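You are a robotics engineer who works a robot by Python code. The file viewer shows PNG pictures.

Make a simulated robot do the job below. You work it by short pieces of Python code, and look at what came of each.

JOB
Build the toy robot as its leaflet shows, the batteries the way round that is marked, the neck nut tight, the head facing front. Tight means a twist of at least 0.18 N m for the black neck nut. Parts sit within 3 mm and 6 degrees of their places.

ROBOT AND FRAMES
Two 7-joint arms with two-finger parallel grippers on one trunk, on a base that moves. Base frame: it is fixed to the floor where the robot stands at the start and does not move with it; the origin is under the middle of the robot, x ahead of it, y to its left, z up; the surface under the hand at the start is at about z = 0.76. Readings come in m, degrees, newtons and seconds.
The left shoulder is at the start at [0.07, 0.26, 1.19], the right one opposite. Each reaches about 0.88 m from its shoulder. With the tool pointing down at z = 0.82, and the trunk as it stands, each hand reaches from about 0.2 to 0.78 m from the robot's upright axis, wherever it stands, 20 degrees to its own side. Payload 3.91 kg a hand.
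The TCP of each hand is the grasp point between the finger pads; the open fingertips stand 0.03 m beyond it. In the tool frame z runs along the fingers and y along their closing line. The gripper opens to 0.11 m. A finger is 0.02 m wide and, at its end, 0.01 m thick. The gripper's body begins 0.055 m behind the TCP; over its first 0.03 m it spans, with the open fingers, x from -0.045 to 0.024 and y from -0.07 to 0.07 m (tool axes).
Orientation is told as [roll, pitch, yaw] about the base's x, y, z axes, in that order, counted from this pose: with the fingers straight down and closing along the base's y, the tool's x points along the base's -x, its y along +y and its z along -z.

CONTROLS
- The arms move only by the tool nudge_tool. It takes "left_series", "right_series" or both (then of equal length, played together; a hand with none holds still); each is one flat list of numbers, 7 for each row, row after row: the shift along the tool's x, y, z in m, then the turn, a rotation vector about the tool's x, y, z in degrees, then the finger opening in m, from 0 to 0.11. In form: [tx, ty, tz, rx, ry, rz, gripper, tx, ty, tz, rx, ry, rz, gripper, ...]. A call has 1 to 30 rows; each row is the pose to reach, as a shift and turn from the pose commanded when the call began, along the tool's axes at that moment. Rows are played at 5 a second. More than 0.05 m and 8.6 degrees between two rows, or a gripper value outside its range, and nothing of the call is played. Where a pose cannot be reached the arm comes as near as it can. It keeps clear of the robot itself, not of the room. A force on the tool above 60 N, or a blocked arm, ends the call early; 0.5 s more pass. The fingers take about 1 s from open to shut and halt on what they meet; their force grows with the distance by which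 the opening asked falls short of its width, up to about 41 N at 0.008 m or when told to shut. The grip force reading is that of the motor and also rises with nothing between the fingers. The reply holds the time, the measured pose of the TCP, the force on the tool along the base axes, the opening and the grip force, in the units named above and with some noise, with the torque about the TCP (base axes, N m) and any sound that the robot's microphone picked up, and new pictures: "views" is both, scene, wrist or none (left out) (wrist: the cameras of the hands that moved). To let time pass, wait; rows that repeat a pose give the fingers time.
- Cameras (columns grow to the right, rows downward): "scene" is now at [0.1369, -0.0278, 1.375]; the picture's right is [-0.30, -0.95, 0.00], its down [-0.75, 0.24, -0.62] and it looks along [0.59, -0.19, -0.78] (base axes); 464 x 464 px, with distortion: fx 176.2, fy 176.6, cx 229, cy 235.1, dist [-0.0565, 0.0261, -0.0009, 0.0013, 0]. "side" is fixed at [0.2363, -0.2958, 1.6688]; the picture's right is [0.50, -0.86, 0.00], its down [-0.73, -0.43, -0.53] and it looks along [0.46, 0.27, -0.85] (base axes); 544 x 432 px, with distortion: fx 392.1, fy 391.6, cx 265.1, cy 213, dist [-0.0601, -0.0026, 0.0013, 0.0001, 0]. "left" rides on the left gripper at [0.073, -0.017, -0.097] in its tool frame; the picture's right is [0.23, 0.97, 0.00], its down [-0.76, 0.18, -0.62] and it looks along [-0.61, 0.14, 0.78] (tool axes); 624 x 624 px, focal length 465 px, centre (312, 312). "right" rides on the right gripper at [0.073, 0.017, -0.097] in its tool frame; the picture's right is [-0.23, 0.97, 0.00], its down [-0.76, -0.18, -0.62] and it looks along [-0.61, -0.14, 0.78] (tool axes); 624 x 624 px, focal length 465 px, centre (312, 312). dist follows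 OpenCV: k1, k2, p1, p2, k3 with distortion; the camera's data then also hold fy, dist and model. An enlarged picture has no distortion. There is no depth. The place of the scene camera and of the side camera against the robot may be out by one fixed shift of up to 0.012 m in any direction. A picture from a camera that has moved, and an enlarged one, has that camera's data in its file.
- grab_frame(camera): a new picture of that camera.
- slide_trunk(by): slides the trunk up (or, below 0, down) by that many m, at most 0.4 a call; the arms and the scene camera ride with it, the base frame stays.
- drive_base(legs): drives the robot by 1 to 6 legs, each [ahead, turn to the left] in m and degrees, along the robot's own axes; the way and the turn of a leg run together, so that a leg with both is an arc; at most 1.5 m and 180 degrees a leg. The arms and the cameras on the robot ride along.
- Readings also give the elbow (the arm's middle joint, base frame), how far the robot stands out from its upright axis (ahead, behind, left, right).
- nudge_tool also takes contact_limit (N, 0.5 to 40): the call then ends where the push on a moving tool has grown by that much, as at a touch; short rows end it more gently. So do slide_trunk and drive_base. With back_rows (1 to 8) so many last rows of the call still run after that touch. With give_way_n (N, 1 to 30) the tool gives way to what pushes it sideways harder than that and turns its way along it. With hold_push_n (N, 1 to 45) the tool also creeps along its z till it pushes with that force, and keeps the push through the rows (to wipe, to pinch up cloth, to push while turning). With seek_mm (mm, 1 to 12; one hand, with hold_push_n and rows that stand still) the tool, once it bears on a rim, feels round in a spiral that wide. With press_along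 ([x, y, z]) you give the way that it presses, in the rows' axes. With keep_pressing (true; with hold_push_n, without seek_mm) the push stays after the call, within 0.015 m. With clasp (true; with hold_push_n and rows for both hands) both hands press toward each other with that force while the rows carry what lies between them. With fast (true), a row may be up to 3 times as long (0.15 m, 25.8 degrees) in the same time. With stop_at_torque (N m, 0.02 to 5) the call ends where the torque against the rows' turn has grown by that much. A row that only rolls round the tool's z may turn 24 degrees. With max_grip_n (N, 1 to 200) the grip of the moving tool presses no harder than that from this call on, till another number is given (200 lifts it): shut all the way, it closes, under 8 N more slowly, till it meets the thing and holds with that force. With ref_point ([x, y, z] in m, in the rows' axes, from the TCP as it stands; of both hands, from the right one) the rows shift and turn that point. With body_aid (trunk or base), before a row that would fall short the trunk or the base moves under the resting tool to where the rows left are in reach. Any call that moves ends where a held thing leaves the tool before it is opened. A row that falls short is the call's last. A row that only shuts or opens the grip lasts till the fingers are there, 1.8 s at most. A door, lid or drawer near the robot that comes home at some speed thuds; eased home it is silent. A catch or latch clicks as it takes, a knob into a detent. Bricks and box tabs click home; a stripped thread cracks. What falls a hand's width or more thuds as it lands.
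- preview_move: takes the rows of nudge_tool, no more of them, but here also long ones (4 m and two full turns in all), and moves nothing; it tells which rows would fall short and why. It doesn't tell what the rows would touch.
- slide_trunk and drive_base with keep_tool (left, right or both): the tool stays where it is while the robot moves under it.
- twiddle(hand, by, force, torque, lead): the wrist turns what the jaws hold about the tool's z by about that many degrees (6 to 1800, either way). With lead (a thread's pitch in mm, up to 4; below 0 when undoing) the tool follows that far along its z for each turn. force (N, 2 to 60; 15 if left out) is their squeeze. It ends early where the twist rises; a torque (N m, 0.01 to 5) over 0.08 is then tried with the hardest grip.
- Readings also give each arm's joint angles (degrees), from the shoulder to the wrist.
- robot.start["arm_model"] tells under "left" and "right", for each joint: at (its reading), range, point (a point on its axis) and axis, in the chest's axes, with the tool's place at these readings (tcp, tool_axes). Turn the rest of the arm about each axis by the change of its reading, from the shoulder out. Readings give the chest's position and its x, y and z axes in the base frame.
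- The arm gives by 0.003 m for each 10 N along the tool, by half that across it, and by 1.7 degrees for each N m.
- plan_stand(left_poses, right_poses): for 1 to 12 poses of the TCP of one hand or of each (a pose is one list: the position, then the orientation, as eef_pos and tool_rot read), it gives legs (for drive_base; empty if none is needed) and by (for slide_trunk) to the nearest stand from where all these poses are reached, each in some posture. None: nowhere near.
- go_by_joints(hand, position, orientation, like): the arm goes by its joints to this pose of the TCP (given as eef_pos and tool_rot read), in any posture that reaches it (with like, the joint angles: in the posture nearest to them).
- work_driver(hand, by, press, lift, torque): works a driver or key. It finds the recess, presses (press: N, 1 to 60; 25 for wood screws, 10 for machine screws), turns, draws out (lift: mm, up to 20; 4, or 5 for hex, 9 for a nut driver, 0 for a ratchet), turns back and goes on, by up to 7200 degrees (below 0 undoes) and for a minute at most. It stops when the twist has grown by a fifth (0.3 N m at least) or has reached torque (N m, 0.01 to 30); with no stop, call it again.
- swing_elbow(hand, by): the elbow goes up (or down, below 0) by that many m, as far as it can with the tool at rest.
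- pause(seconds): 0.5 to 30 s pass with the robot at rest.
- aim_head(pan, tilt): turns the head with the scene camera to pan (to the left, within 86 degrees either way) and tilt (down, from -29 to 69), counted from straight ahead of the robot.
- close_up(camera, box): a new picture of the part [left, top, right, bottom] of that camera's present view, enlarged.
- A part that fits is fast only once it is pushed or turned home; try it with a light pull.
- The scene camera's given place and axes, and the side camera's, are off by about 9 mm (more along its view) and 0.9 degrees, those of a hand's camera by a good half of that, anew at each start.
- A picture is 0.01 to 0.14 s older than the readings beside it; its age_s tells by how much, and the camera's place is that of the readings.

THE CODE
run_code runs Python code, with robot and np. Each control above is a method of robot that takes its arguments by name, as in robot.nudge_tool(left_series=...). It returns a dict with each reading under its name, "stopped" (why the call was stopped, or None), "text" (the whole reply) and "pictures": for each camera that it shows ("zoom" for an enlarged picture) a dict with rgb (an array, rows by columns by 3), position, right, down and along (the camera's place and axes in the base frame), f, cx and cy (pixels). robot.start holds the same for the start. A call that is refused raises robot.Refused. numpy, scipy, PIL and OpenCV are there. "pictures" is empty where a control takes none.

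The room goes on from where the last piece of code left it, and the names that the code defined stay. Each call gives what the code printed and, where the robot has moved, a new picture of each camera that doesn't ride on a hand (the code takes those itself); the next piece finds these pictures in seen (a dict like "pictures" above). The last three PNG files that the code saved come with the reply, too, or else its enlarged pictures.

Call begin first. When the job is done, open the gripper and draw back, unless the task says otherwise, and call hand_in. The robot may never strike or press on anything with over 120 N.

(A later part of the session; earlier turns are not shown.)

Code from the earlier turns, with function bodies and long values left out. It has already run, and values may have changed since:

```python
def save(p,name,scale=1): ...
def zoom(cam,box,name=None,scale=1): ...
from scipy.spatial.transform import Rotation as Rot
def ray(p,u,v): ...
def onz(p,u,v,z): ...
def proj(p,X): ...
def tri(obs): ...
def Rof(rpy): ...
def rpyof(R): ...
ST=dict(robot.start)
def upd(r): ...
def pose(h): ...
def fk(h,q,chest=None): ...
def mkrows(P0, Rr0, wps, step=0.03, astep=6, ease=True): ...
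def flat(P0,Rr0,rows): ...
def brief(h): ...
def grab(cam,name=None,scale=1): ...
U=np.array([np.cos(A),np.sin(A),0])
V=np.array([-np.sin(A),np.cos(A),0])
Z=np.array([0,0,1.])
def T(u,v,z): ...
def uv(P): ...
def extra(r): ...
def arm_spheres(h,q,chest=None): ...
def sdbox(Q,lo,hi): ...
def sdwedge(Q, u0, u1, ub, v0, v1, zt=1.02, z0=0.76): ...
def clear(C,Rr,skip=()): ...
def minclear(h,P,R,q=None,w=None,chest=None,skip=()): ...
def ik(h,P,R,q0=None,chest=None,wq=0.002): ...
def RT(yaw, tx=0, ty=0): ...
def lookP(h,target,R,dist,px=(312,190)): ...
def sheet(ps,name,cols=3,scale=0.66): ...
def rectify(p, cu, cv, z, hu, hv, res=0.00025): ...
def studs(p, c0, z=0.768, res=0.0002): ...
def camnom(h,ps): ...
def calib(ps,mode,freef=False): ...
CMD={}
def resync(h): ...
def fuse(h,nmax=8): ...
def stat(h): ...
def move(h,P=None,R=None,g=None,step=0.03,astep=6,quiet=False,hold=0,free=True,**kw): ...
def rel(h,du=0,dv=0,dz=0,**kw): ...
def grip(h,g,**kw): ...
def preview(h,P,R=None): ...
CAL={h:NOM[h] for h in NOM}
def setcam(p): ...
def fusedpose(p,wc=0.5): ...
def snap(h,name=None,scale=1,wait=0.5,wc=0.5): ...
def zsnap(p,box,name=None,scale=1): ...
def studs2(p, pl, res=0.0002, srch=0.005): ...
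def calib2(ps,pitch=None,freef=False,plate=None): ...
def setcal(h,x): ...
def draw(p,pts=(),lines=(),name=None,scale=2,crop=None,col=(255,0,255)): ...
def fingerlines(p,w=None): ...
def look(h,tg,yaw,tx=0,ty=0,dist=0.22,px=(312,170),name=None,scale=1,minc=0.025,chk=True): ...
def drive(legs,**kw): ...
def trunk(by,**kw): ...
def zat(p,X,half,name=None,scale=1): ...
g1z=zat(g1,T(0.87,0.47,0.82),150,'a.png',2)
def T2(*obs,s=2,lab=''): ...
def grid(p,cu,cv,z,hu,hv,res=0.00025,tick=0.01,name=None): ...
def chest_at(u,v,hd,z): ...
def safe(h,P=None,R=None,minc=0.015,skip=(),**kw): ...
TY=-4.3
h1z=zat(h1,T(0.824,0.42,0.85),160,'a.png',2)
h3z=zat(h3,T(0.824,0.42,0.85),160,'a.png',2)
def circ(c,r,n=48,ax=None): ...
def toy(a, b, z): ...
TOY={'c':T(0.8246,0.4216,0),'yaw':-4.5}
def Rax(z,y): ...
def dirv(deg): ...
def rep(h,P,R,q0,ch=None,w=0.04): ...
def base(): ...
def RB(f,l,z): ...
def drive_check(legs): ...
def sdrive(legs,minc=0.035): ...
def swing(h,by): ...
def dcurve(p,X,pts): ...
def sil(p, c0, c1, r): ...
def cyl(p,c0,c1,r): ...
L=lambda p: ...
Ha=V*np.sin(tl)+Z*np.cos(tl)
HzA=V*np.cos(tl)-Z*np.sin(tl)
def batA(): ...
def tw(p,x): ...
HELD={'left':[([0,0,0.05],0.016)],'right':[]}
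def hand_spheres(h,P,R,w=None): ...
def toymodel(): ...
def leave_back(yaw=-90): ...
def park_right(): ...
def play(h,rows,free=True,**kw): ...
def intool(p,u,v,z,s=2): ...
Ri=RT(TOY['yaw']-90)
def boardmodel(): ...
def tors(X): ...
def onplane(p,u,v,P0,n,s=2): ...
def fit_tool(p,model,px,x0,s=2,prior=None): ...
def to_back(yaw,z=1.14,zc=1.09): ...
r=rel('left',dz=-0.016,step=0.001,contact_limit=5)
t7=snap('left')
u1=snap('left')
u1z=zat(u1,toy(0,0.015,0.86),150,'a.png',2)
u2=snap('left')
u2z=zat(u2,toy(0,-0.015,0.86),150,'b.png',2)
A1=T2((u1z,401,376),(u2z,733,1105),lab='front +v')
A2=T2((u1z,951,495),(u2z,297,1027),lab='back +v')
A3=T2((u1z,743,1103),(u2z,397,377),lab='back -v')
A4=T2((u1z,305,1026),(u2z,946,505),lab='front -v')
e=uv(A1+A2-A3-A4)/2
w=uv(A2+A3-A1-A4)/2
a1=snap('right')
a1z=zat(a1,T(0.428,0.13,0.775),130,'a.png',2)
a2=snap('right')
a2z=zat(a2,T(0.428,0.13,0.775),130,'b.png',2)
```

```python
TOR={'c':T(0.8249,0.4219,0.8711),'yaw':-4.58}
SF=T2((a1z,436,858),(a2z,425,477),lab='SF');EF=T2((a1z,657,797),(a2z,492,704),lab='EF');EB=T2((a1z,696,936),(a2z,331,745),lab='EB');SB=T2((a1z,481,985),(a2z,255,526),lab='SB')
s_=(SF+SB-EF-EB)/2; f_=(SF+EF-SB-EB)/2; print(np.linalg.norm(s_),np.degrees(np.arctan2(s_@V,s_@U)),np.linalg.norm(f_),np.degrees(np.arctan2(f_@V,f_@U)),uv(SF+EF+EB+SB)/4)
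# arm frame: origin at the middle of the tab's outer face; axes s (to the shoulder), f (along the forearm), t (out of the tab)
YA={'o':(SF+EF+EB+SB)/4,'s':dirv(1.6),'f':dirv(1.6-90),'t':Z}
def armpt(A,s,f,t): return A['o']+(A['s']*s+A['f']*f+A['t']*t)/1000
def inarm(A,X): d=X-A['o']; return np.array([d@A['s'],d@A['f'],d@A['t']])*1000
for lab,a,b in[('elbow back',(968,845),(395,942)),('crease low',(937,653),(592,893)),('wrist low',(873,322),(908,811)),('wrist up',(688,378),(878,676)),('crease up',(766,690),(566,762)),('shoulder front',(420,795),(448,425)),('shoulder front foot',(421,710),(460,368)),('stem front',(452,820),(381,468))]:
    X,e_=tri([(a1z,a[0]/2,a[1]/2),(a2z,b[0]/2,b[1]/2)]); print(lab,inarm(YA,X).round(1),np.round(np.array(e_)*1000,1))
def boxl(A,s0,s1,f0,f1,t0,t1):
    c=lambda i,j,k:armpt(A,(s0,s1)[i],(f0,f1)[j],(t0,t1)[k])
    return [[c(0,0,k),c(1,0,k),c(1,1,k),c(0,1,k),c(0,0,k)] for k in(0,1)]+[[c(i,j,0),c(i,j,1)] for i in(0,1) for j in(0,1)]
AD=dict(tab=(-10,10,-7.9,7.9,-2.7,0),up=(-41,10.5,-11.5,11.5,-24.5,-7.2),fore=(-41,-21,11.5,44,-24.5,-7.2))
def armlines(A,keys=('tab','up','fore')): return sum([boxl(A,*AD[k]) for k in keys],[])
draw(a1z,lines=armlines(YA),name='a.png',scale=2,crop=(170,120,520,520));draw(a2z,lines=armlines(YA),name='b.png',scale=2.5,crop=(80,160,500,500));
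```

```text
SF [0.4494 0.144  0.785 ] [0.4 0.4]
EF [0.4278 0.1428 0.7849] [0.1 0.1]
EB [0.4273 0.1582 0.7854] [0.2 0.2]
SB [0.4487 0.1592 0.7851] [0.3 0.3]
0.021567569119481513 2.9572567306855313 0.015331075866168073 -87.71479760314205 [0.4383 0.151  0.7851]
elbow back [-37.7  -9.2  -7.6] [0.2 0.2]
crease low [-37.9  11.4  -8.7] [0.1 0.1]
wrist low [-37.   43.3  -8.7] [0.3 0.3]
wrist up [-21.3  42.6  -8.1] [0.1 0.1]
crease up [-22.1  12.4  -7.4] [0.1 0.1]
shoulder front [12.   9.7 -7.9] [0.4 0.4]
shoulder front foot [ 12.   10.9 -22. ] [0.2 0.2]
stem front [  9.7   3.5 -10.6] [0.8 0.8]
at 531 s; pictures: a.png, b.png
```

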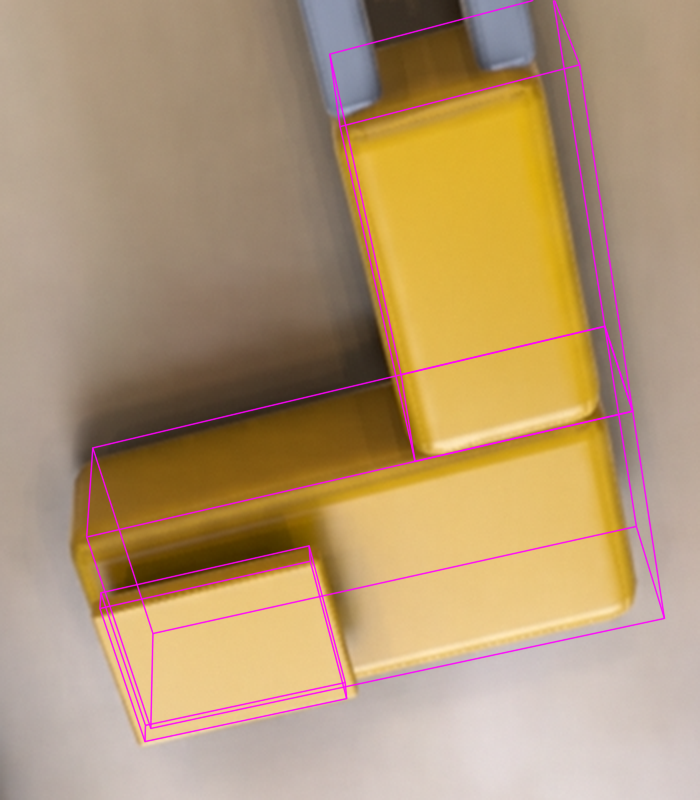

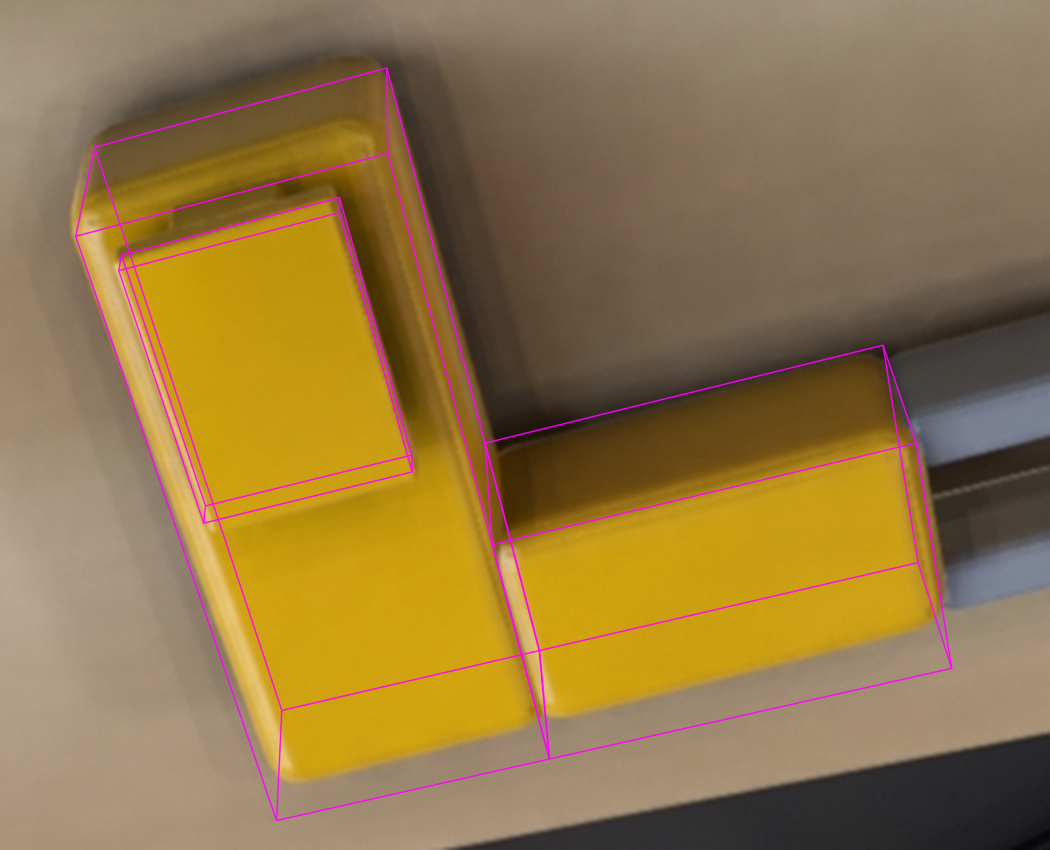

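```python
YA={'o':(SF+EF+EB+SB)/4,'s':dirv(2.3),'f':dirv(2.3-90),'t':Z}
AD=dict(tab=(-10.75,10.75,-7.65,7.65,-2.4,0),up=(-38.7,12.5,-11,11,-24,-7.3),fore=(-38.7,-20.3,11,44,-24,-7.3))
Rg=RT(92.3); Pg=armpt(YA,-29.5,33.5,0); Pg[2]=0.7927
safe('right',Pg+Z*0.10,Rg,g=0.030,quiet=True)
safe('right',Pg+Z*0.025,Rg,step=0.015,quiet=True)
p=snap('right'); draw(p,lines=armlines(YA)+fingerlines(p),name='a.png',scale=3,crop=(140,100,500,440))
r=move('right',Pg,step=0.004,contact_limit=4); assert not r['stopped']
grip('right',0.0,max_grip_n=22); assert 0.015<ST['right_grip_width']<0.021
rel('right',dz=0.015,step=0.004,quiet=True); rel('right',du=0.02,dz=0.11,step=0.015)
a3=snap('right'); a3z=zsnap(a3,[180,140,500,460],'b.png',2)
```

```text
right uv [0.4104 0.1168 0.7926] cmd [0.4102 0.1164 0.7927] rot [-0.1, 0.2, 70.3] F [-0.6 -0.7  0.4] M [-0.01  0.01  0.  ] w 0.0304 gf 0.1 q [  77   -4 -122  102  -62  -18  124]
right uv [0.4102 0.1164 0.7935] cmd [0.4102 0.1164 0.7927] rot [-0.1, 0.1, 70.3] F [0. 0. 0.] M [-0.01 -0.01 -0.02] w 0.0171 gf 19.0 q [  77   -4 -122  102  -62  -19  124]
right uv [0.4308 0.1163 0.9183] cmd [0.4302 0.1164 0.9178] rot [-0.1, 0.2, 70.3] F [ 0.2 -0.2 -1.2] M [-0.03 -0.03  0.  ] w 0.0171 gf 19.5 q [  93    0 -112  115  -69   -6  134]
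at 543 s; pictures: scene, side, a.png, b.png
```

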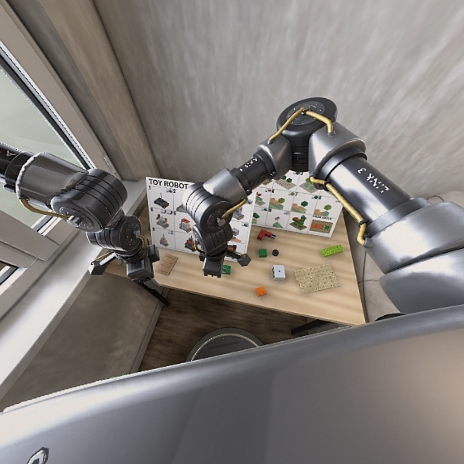

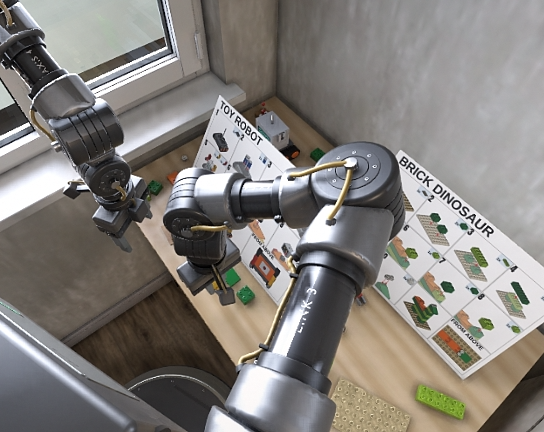

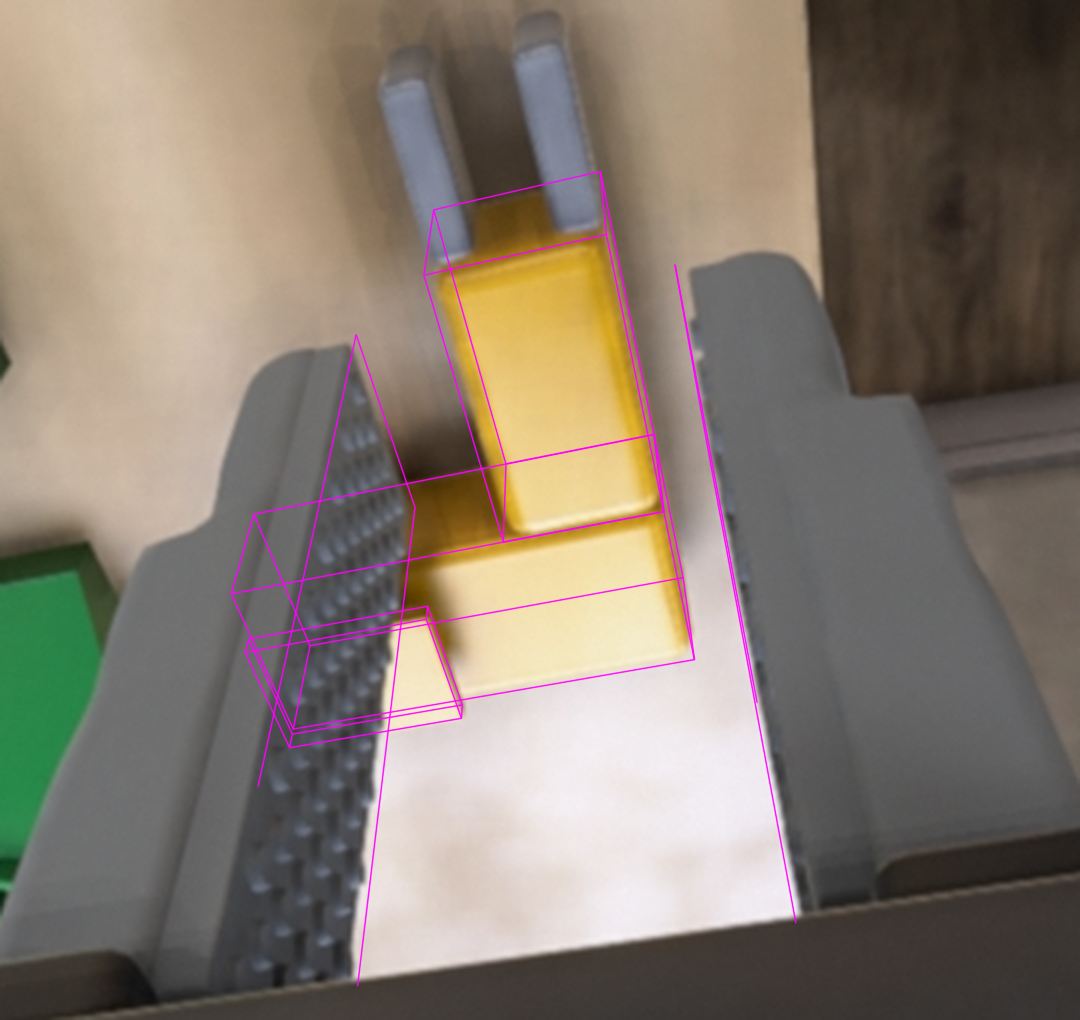

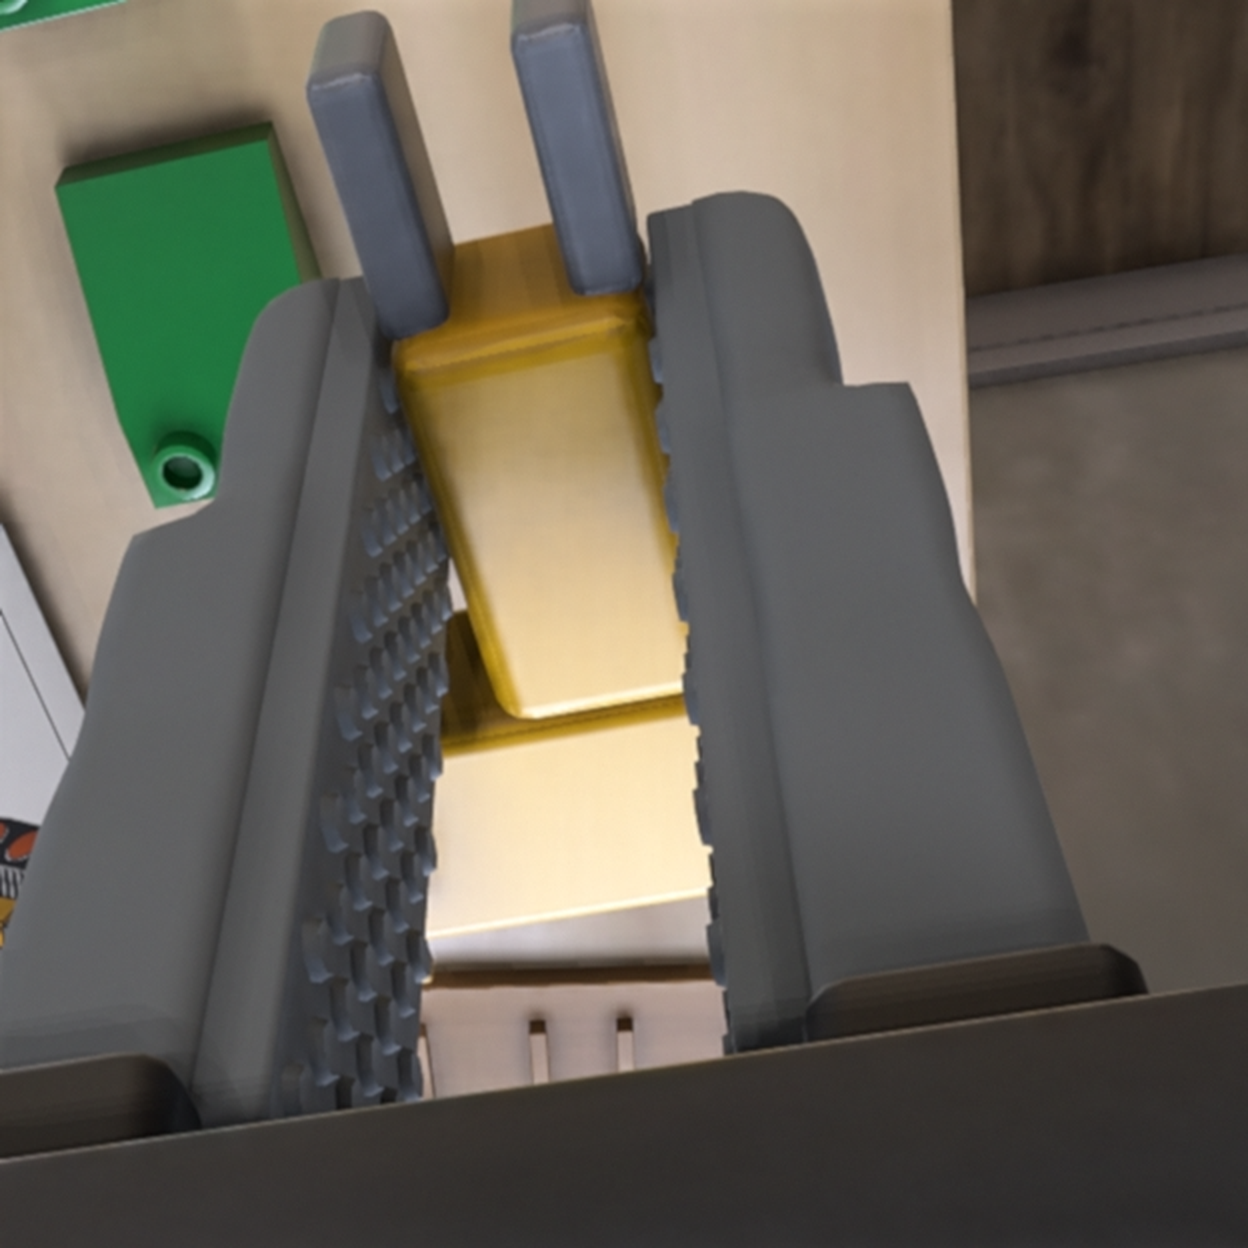

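```python
def Aw(h,At,PR=None):
    P,R=CMD[h] if PR is None else PR
    return {'o':P+R@At['o'],'s':R@At['s'],'f':R@At['f'],'t':R@At['t']}
AtR={'o':np.array([-0.0335,-0.0298,0.0076]),'s':np.array([0,-1.,0]),'f':np.array([1.,0,0]),'t':np.array([0,0,-1.])}
safe('right',RB(0.40,-0.15,0.95),RT(130),step=0.02,quiet=True)
sdrive([[0,-base()[2]]])
upd(robot.aim_head(pan=0,tilt=52))
RA2=Rax(HzA,-Ha); RB2=Rax(-Ha,-U); oH=T(0.46,-0.03,0.925)
safe('right',oH-RA2@AtR['o'],RA2,step=0.02,astep=5)
A_=Aw('right',AtR); print({k:uv(v) for k,v in A_.items()})
safe('left',RB(0.40,0.17,1.0),RT(-180),g=0.032,quiet=True)
safe('left',RB(0.39,0.15,1.0),RT(-265),quiet=True)
safe('left',armpt(A_,25+40,0,-19),RB2,step=0.02,astep=5)
a4=snap('left'); a4z=zat(a4,armpt(A_,0,10,-10),130); draw(a4z,lines=armlines(A_),name='a.png',scale=2);
```

```text
{'lefthand': (0.131, 'toyleaf'), 'leftarm': (0.109, 'handle'), 'righthand': (0.103, 'toyleaf'), 'rightarm': (0.19, 'toyleaf')} -> 0.077 0.004 0.0
None  base uv [0.0767 0.0028] head 0.3999999999999986
right uv [ 0.4934 -0.0543  0.9048] cmd [ 0.4934 -0.0538  0.9049] rot [-55.2, -0.2, 158.0] F [ 0.2  0.3 -0.3] M [-0.05  0.01 -0.02] w 0.0171 gf 18.9 q [  70   41 -107  114  -17    0  -32]
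   planned clearance (0.111, 'hand table') now hand table 0.111 arm table 0.202
{'o': array([ 0.46  , -0.0305,  0.925 ]), 's': array([0.0014, 0.5721, 0.8202]), 'f': array([ 1.    , -0.    , -0.0017]), 't': array([ 0.001 , -0.8202,  0.5721])}
left uv [0.4585 0.0207 0.9689] cmd [0.4597 0.0218 0.9678] rot [0.3, 34.9, 68.2] F [0.4 0.4 0.2] M [0.01 0.   0.01] w 0.0316 gf 0.2 q [  96   22 -118  126  -30  -14  -88]
   planned clearance (0.134, 'hand toyleaf') now hand toyleaf 0.135 arm handle 0.217
at 563 s; pictures: scene, side, a.png
```

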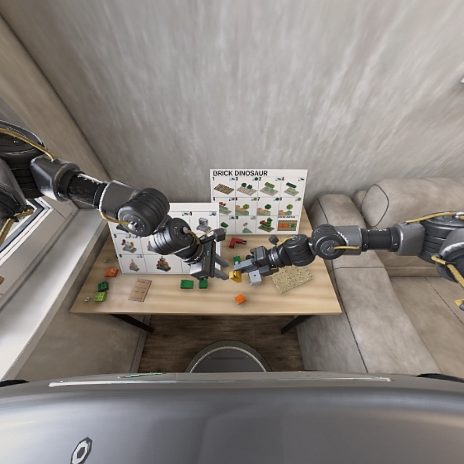

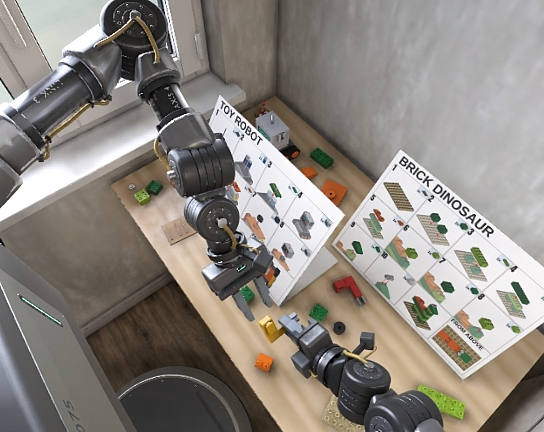

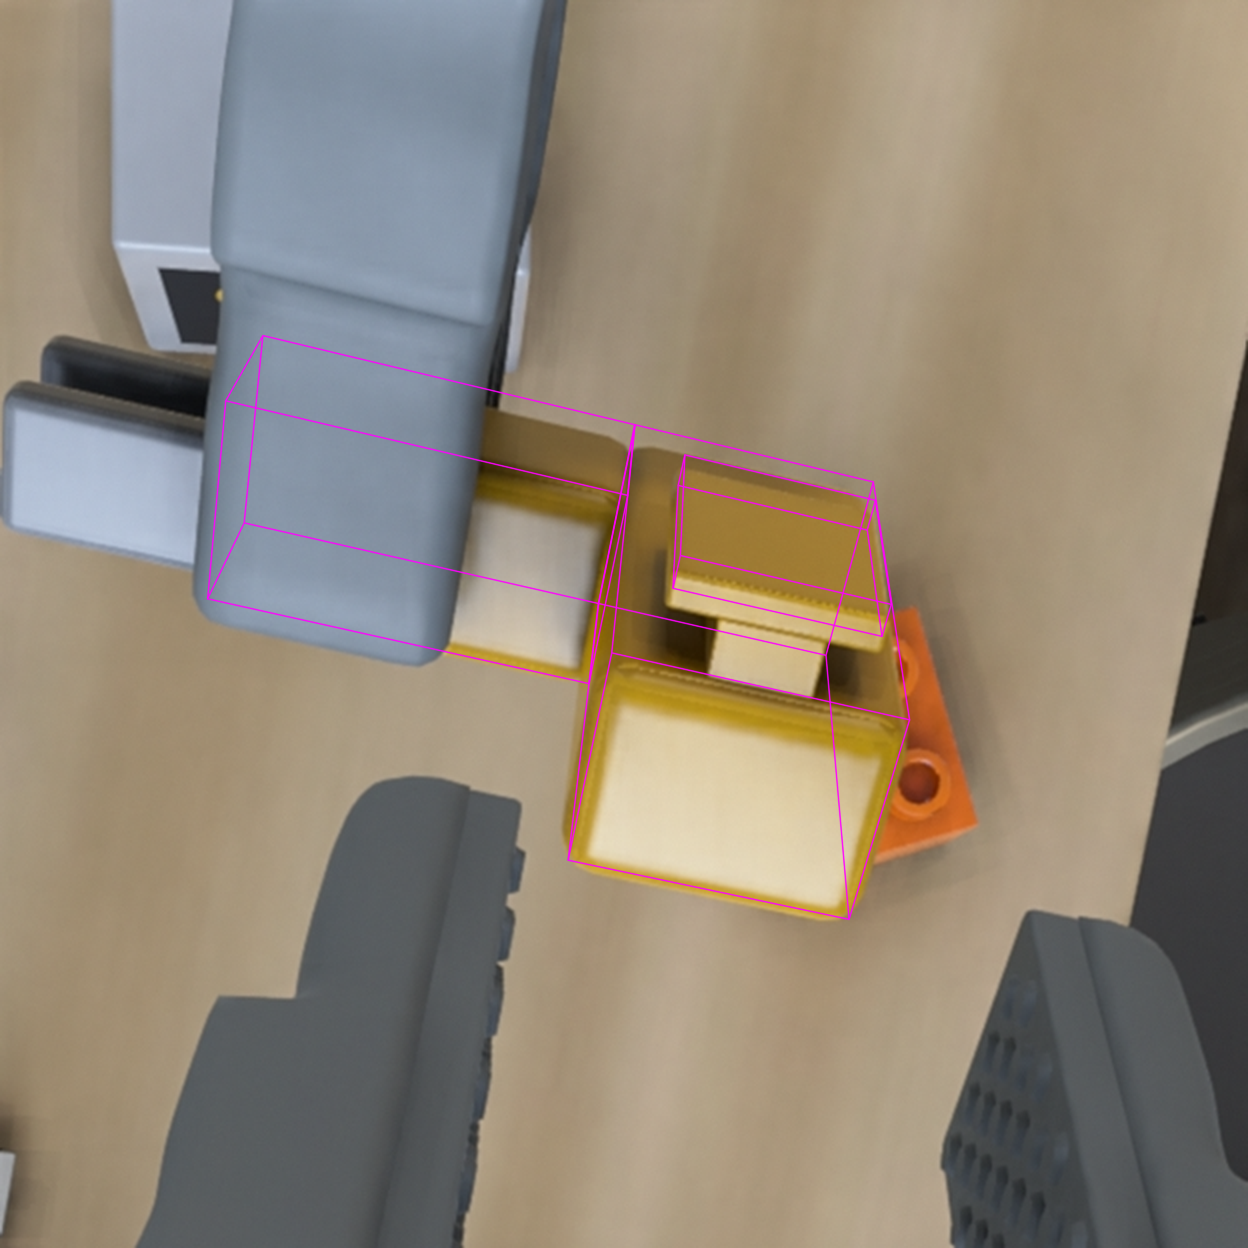

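```python
Pt=armpt(A_,25.5,0.4,-20)
r=move('left',Pt,step=0.005,contact_limit=4); assert not r['stopped']
grip('left',0.0,max_grip_n=25); assert 0.019<ST['left_grip_width']<0.024; print(stat('right'))
grip('right',0.025)
move('right',CMD['right'][0]-HzA*0.035+U*0.003,step=0.006,quiet=True)
move('right',CMD['right'][0]-HzA*0.02,g=0.11,step=0.01,quiet=True)
AtL={'o':np.array([0.0187,0,0.025]),'s':np.array([0,0,-1.]),'f':np.array([0,-1.,0]),'t':np.array([1.,0,0])}
a5=snap('left'); a5z=zsnap(a5,[170,120,430,380]); a6=snap('right'); a6z=zat(a6,armpt(A_,-5,8,-10),110)
AL=Aw('left',AtL,(a5['Pf'],a5['Rf']))
draw(a5z,lines=armlines(AL),name='a.png',scale=2);draw(a6z,lines=armlines(AL),name='b.png',scale=2);
```

```text
left uv [0.4613 0.0001 0.9346] cmd [0.4606 0.0004 0.9345] rot [0.5, 34.9, 68.2] F [ 0.2  0.3 -0.2] M [-0.01 -0.03 -0.04] w 0.0316 gf 0.1 q [  91   18 -119  122  -28  -16  -90]
left uv [0.4611 0.0005 0.9343] cmd [0.4606 0.0004 0.9345] rot [0.5, 34.9, 68.2] F [-1.2  0.1 -0.1] M [-0.07 -0.01 -0.01] w 0.0231 gf 23.3 q [  91   18 -119  122  -28  -16  -90]
right uv [ 0.4936 -0.0532  0.9041] cmd [ 0.4934 -0.0538  0.9049] rot [-55.1, -0.2, 157.9] F [ 1.   0.2 -0.9] M [0.05 0.02 0.01] w 0.0171 gf 19.4 q [  70   41 -107  114  -17    0  -32]
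right uv [ 0.4936 -0.0535  0.9038] cmd [ 0.4934 -0.0538  0.9049] rot [-55.1, -0.2, 158.0] F [ 0.1  0.  -0.1] M [ 0.02  0.02 -0.02] w 0.0254 gf 0.0 q [  70   41 -107  114  -17    0  -32]
at 571 s; pictures: scene, side, a.png, b.png
```

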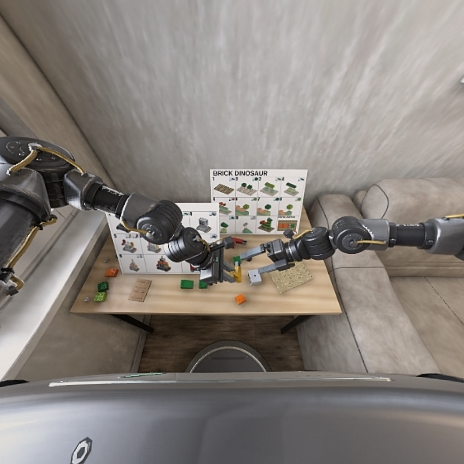

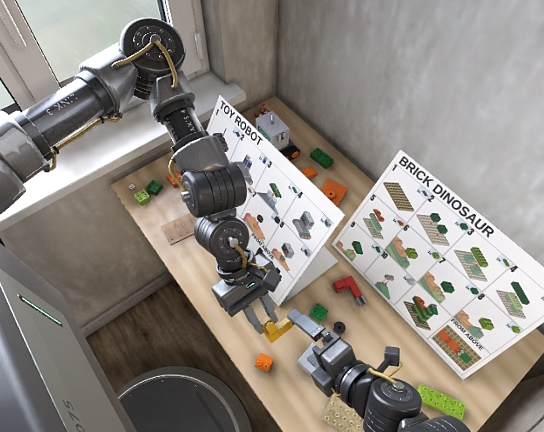

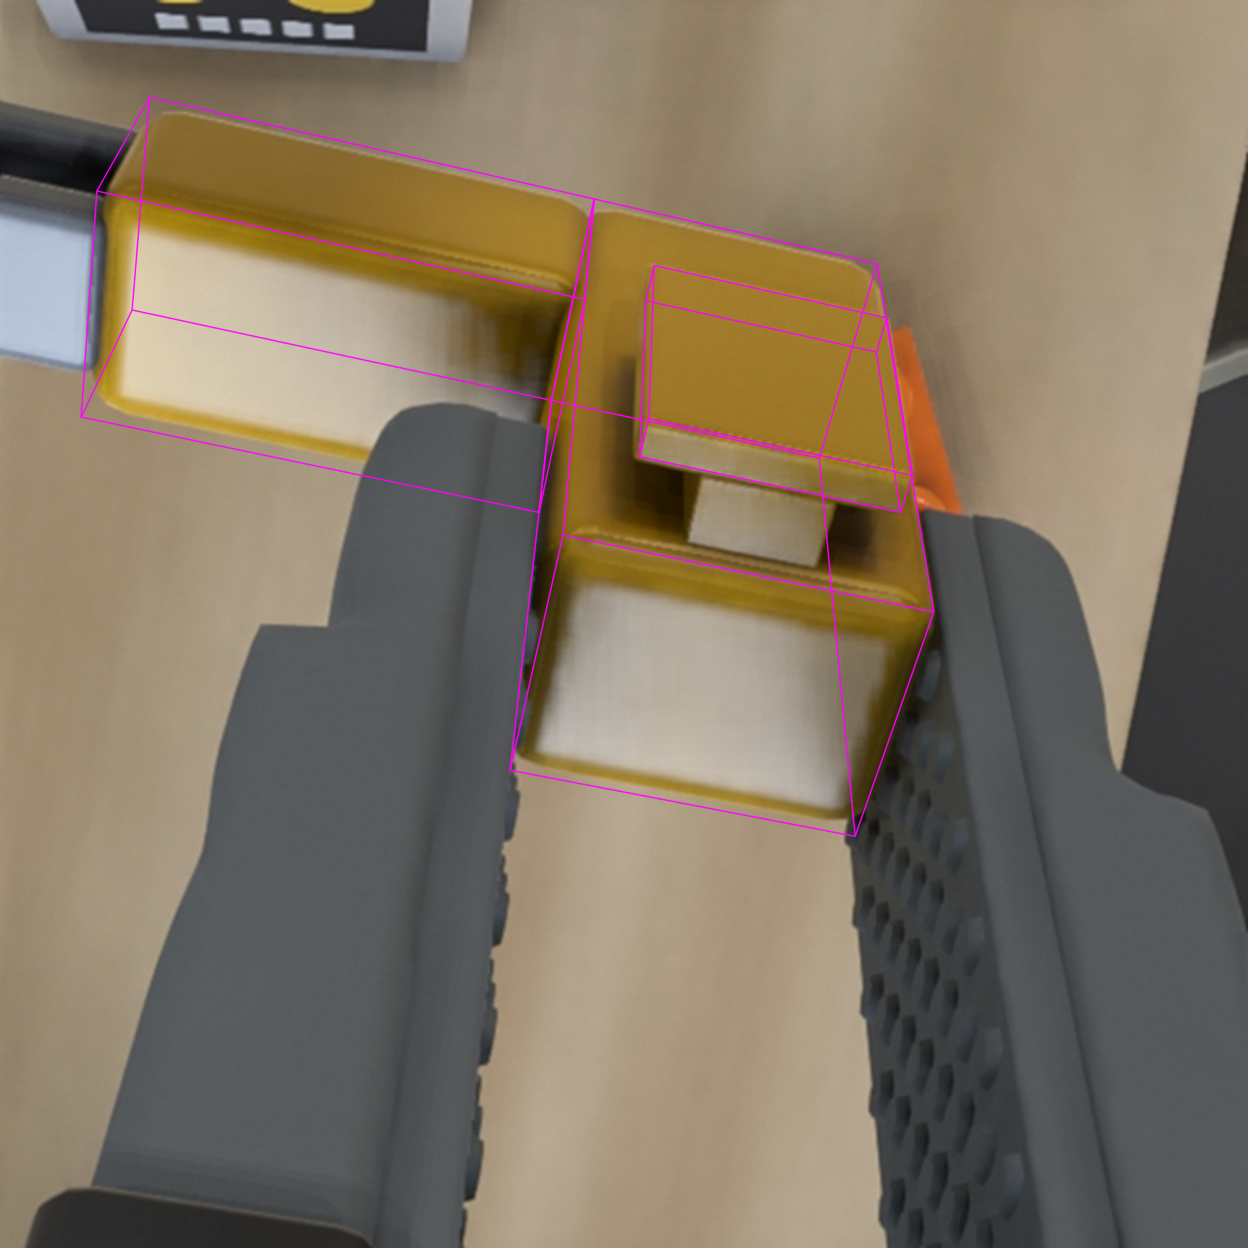

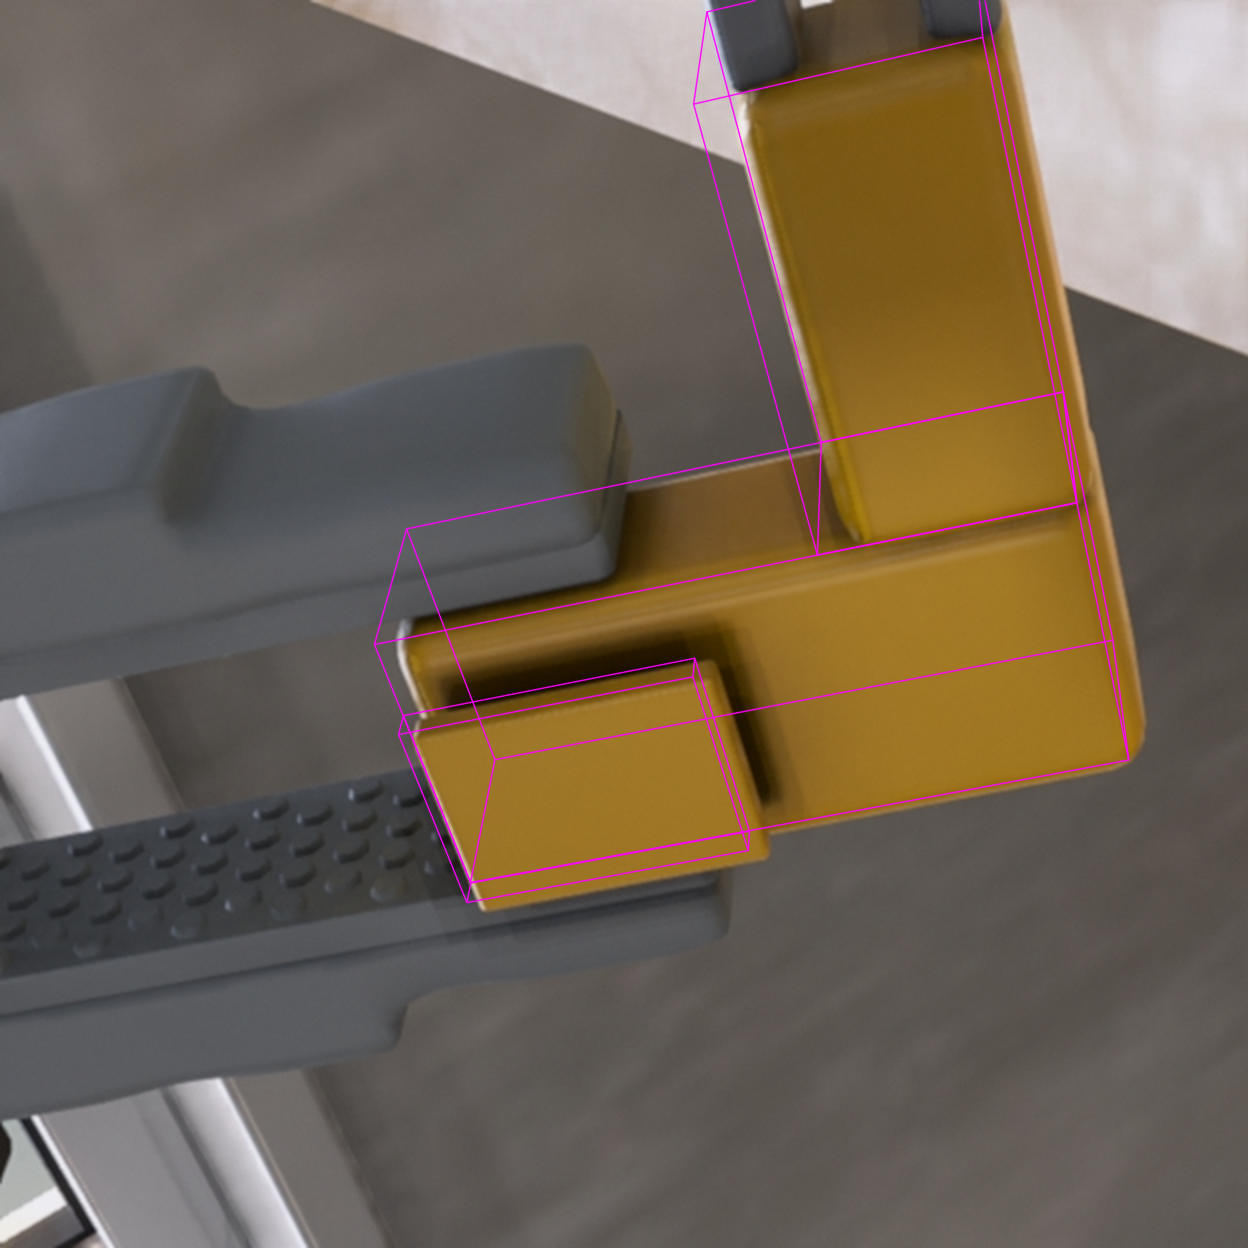

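```python
HELD['left']=[([0.003,y,0.052],0.012) for y in(0,-0.025,-0.05)]
def rotz(R,deg): return R@Rot.from_rotvec([0,0,deg],degrees=True).as_matrix()
cp=a6['Rf'] is not None and CMD['left'][1].T@(a6['position']-CMD['left'][0]); print(cp)
ang=np.degrees(np.arctan2(cp[1],cp[0]))+90; print(ang)
move('right',CMD['right'][0]-HzA*0.03,step=0.01,quiet=True)
pr_=grab('right'); cp=CMD['left'][1].T@(CMD['right'][0]+CMD['right'][1]@CAL['right'][0]-CMD['left'][0]); ang=np.degrees(np.arctan2(cp[1],cp[0]-0.016))+90; print(cp,ang,preview('left',CMD['left'][0],rotz(CMD['left'][1],ang)))
Rold=CMD['left'][1].copy()
move('left',R=rotz(Rold,ang),astep=4)
a7=snap('left'); a8=snap('right'); AL=Aw('left',AtL,(a7['Pf'],a7['Rf'])); a8z=zat(a8,armpt(AL,-5,0,-10),75)
draw(a8z,lines=armlines(AL)+fingerlines(a7),name='a.png',scale=2);
```

```text
[ 0.1731 -0.101   0.0706]
59.74709523234897
[ 0.2029 -0.1006  0.0704] 61.711140052822344 every row is in reach
left uv [0.4615 0.0001 0.935 ] cmd [0.4607 0.0003 0.9346] rot [-31.4, 15.4, 1.7] F [-0.3 -0.4 -0.6] M [ 0.01 -0.03  0.02] w 0.0231 gf 23.0 q [  93   17 -123  122  -24  -17 -152]
at 577 s; pictures: scene, side, a.png
```

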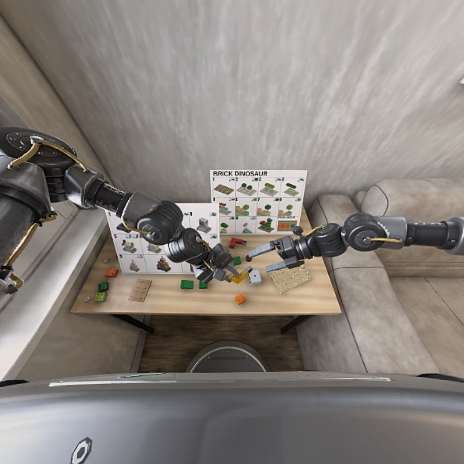

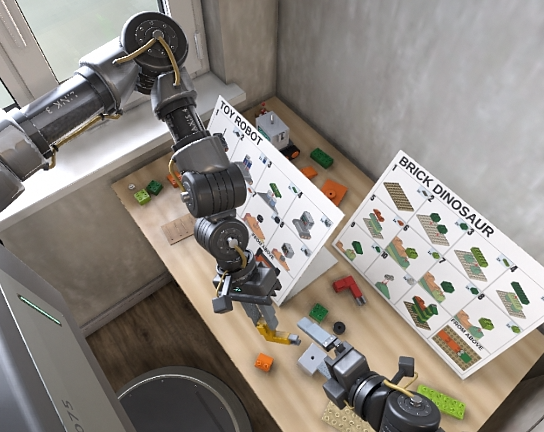

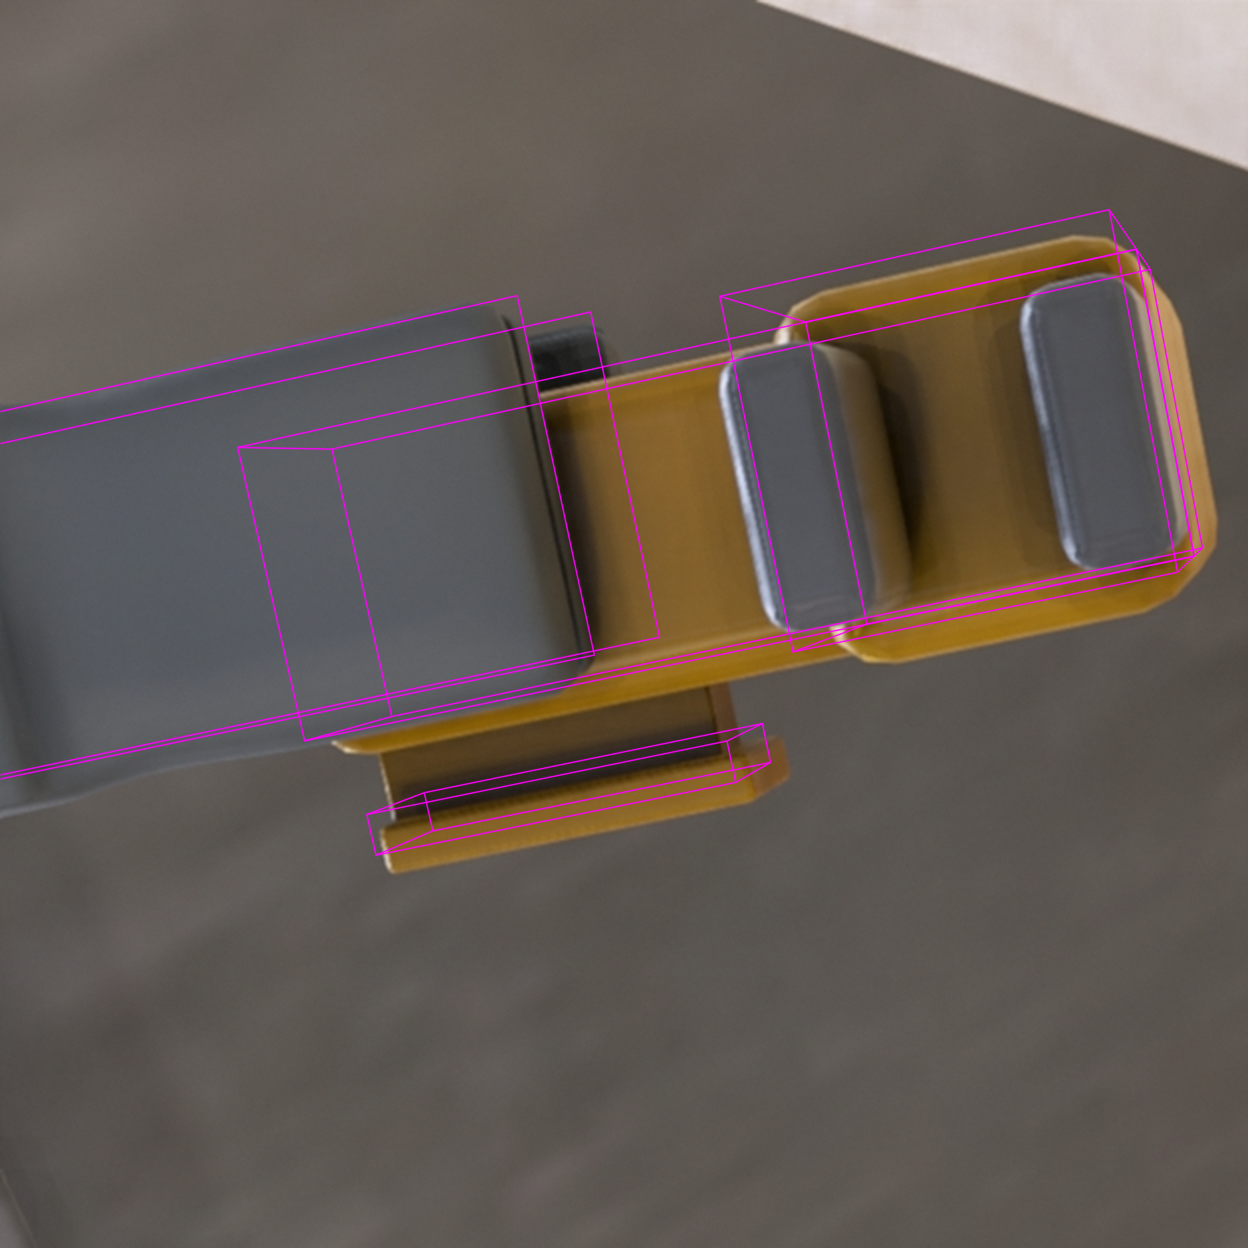

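```python
AtL={'o':np.array([0.0187,-0.0002,0.0259]),'s':np.array([0,0,-1.]),'f':np.array([0,-1.,0]),'t':np.array([1.,0,0])}
AD=dict(tab=(-10.8,10.8,-7.75,7.75,-2.5,0),up=(-38.7,12.5,-11.4,11.4,-24,-7.3),fore=(-38.7,-21.1,11.4,44,-24,-7.3))
move('left',R=Rold,astep=5,quiet=True)
safe('right',T(0.47,-0.22,0.98),RT(130),g=0.07,quiet=True)
park_right()
safe('left',T(0.47,0.10,1.0),RT(-250),step=0.02,astep=5,quiet=True)
safe('left',T(0.48,0.12,1.05),RT(-170),step=0.02,astep=5,quiet=True)
to_back(TOR['yaw']-90,z=1.15,zc=1.11)
def tor(a,b,z): return TOR['c']+(dirv(TOR['yaw'])*a+dirv(TOR['yaw']+90)*b+Z*z)/1000
def slotlines(sg):
    L=[[tor(a,sg*b,0) for a,b in[(-27.7,-41.4),(-27.7,41.4),(27.7,41.4),(27.7,-41.4),(-27.7,-41.4)]],circ(tor(0,0,36.6),0.002)]
    for k in(-1,1): L.append([tor(k*a,sg*b,z) for a,b,z in[(11.9,41.4,0),(11.9,48.4,0),(8.6,48.4,0),(8.6,41.4,0)]]); L.append([tor(k*a,sg*b,-1) for a,b in[(8.6,45.3),(4.7,45.3),(4.7,48.4),(8.6,48.4)]])
    return L
Ry=RT(TOR['yaw']-90)
def armgo(sg,R,out,up,da=0): return tor(da,sg*(42.15+out),10.8+up)-R@AtL['o']
safe('left',armgo(-1,Ry,6,70),Ry,step=0.02)
move('left',armgo(-1,Ry,5,25),Ry,step=0.01,quiet=True)
move('left',armgo(-1,Ry,3,5),Ry,step=0.004,contact_limit=3)
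v1=snap('left'); AL=Aw('left',AtL,(v1['Pf'],v1['Rf'])); v1z=zat(v1,tor(0,-43,3),65); draw(v1z,lines=slotlines(-1)+armlines(AL,('tab',)),name='a.png',scale=2);
```

```text
None  [0.0714, -0.0277, 1.3237] [-0.836, 0.104]
{'lefthand': (0.071, 'toyleaf'), 'leftarm': (0.217, 'wall'), 'righthand': (0.198, 'dinoleaf'), 'rightarm': (0.273, 'back')} -> 0.278 0.004 0.4
None  base uv [0.2787 0.0022] head -0.10000000000000142
left uv [0.8232 0.3564 0.978 ] cmd [0.8209 0.3556 0.9779] rot [0.1, 0.0, -116.5] F [ 0.1  0.3 -0.4] M [-0.02  0.01 -0.03] w 0.0231 gf 22.9 q [  99   39 -125   91  -61    6   47]
   planned clearance (0.037, 'hand toyleaf') now hand toyleaf 0.038 arm back 0.112
left uv [0.8198 0.359  0.9129] cmd [0.82   0.3584 0.9128] rot [0.1, 0.0, -116.5] F [ 0.  -0.6  0.2] M [-0.   -0.02  0.04] w 0.0231 gf 22.8 q [  90   37 -125   85  -55    3   44]
at 611 s; pictures: scene, side, a.png
```

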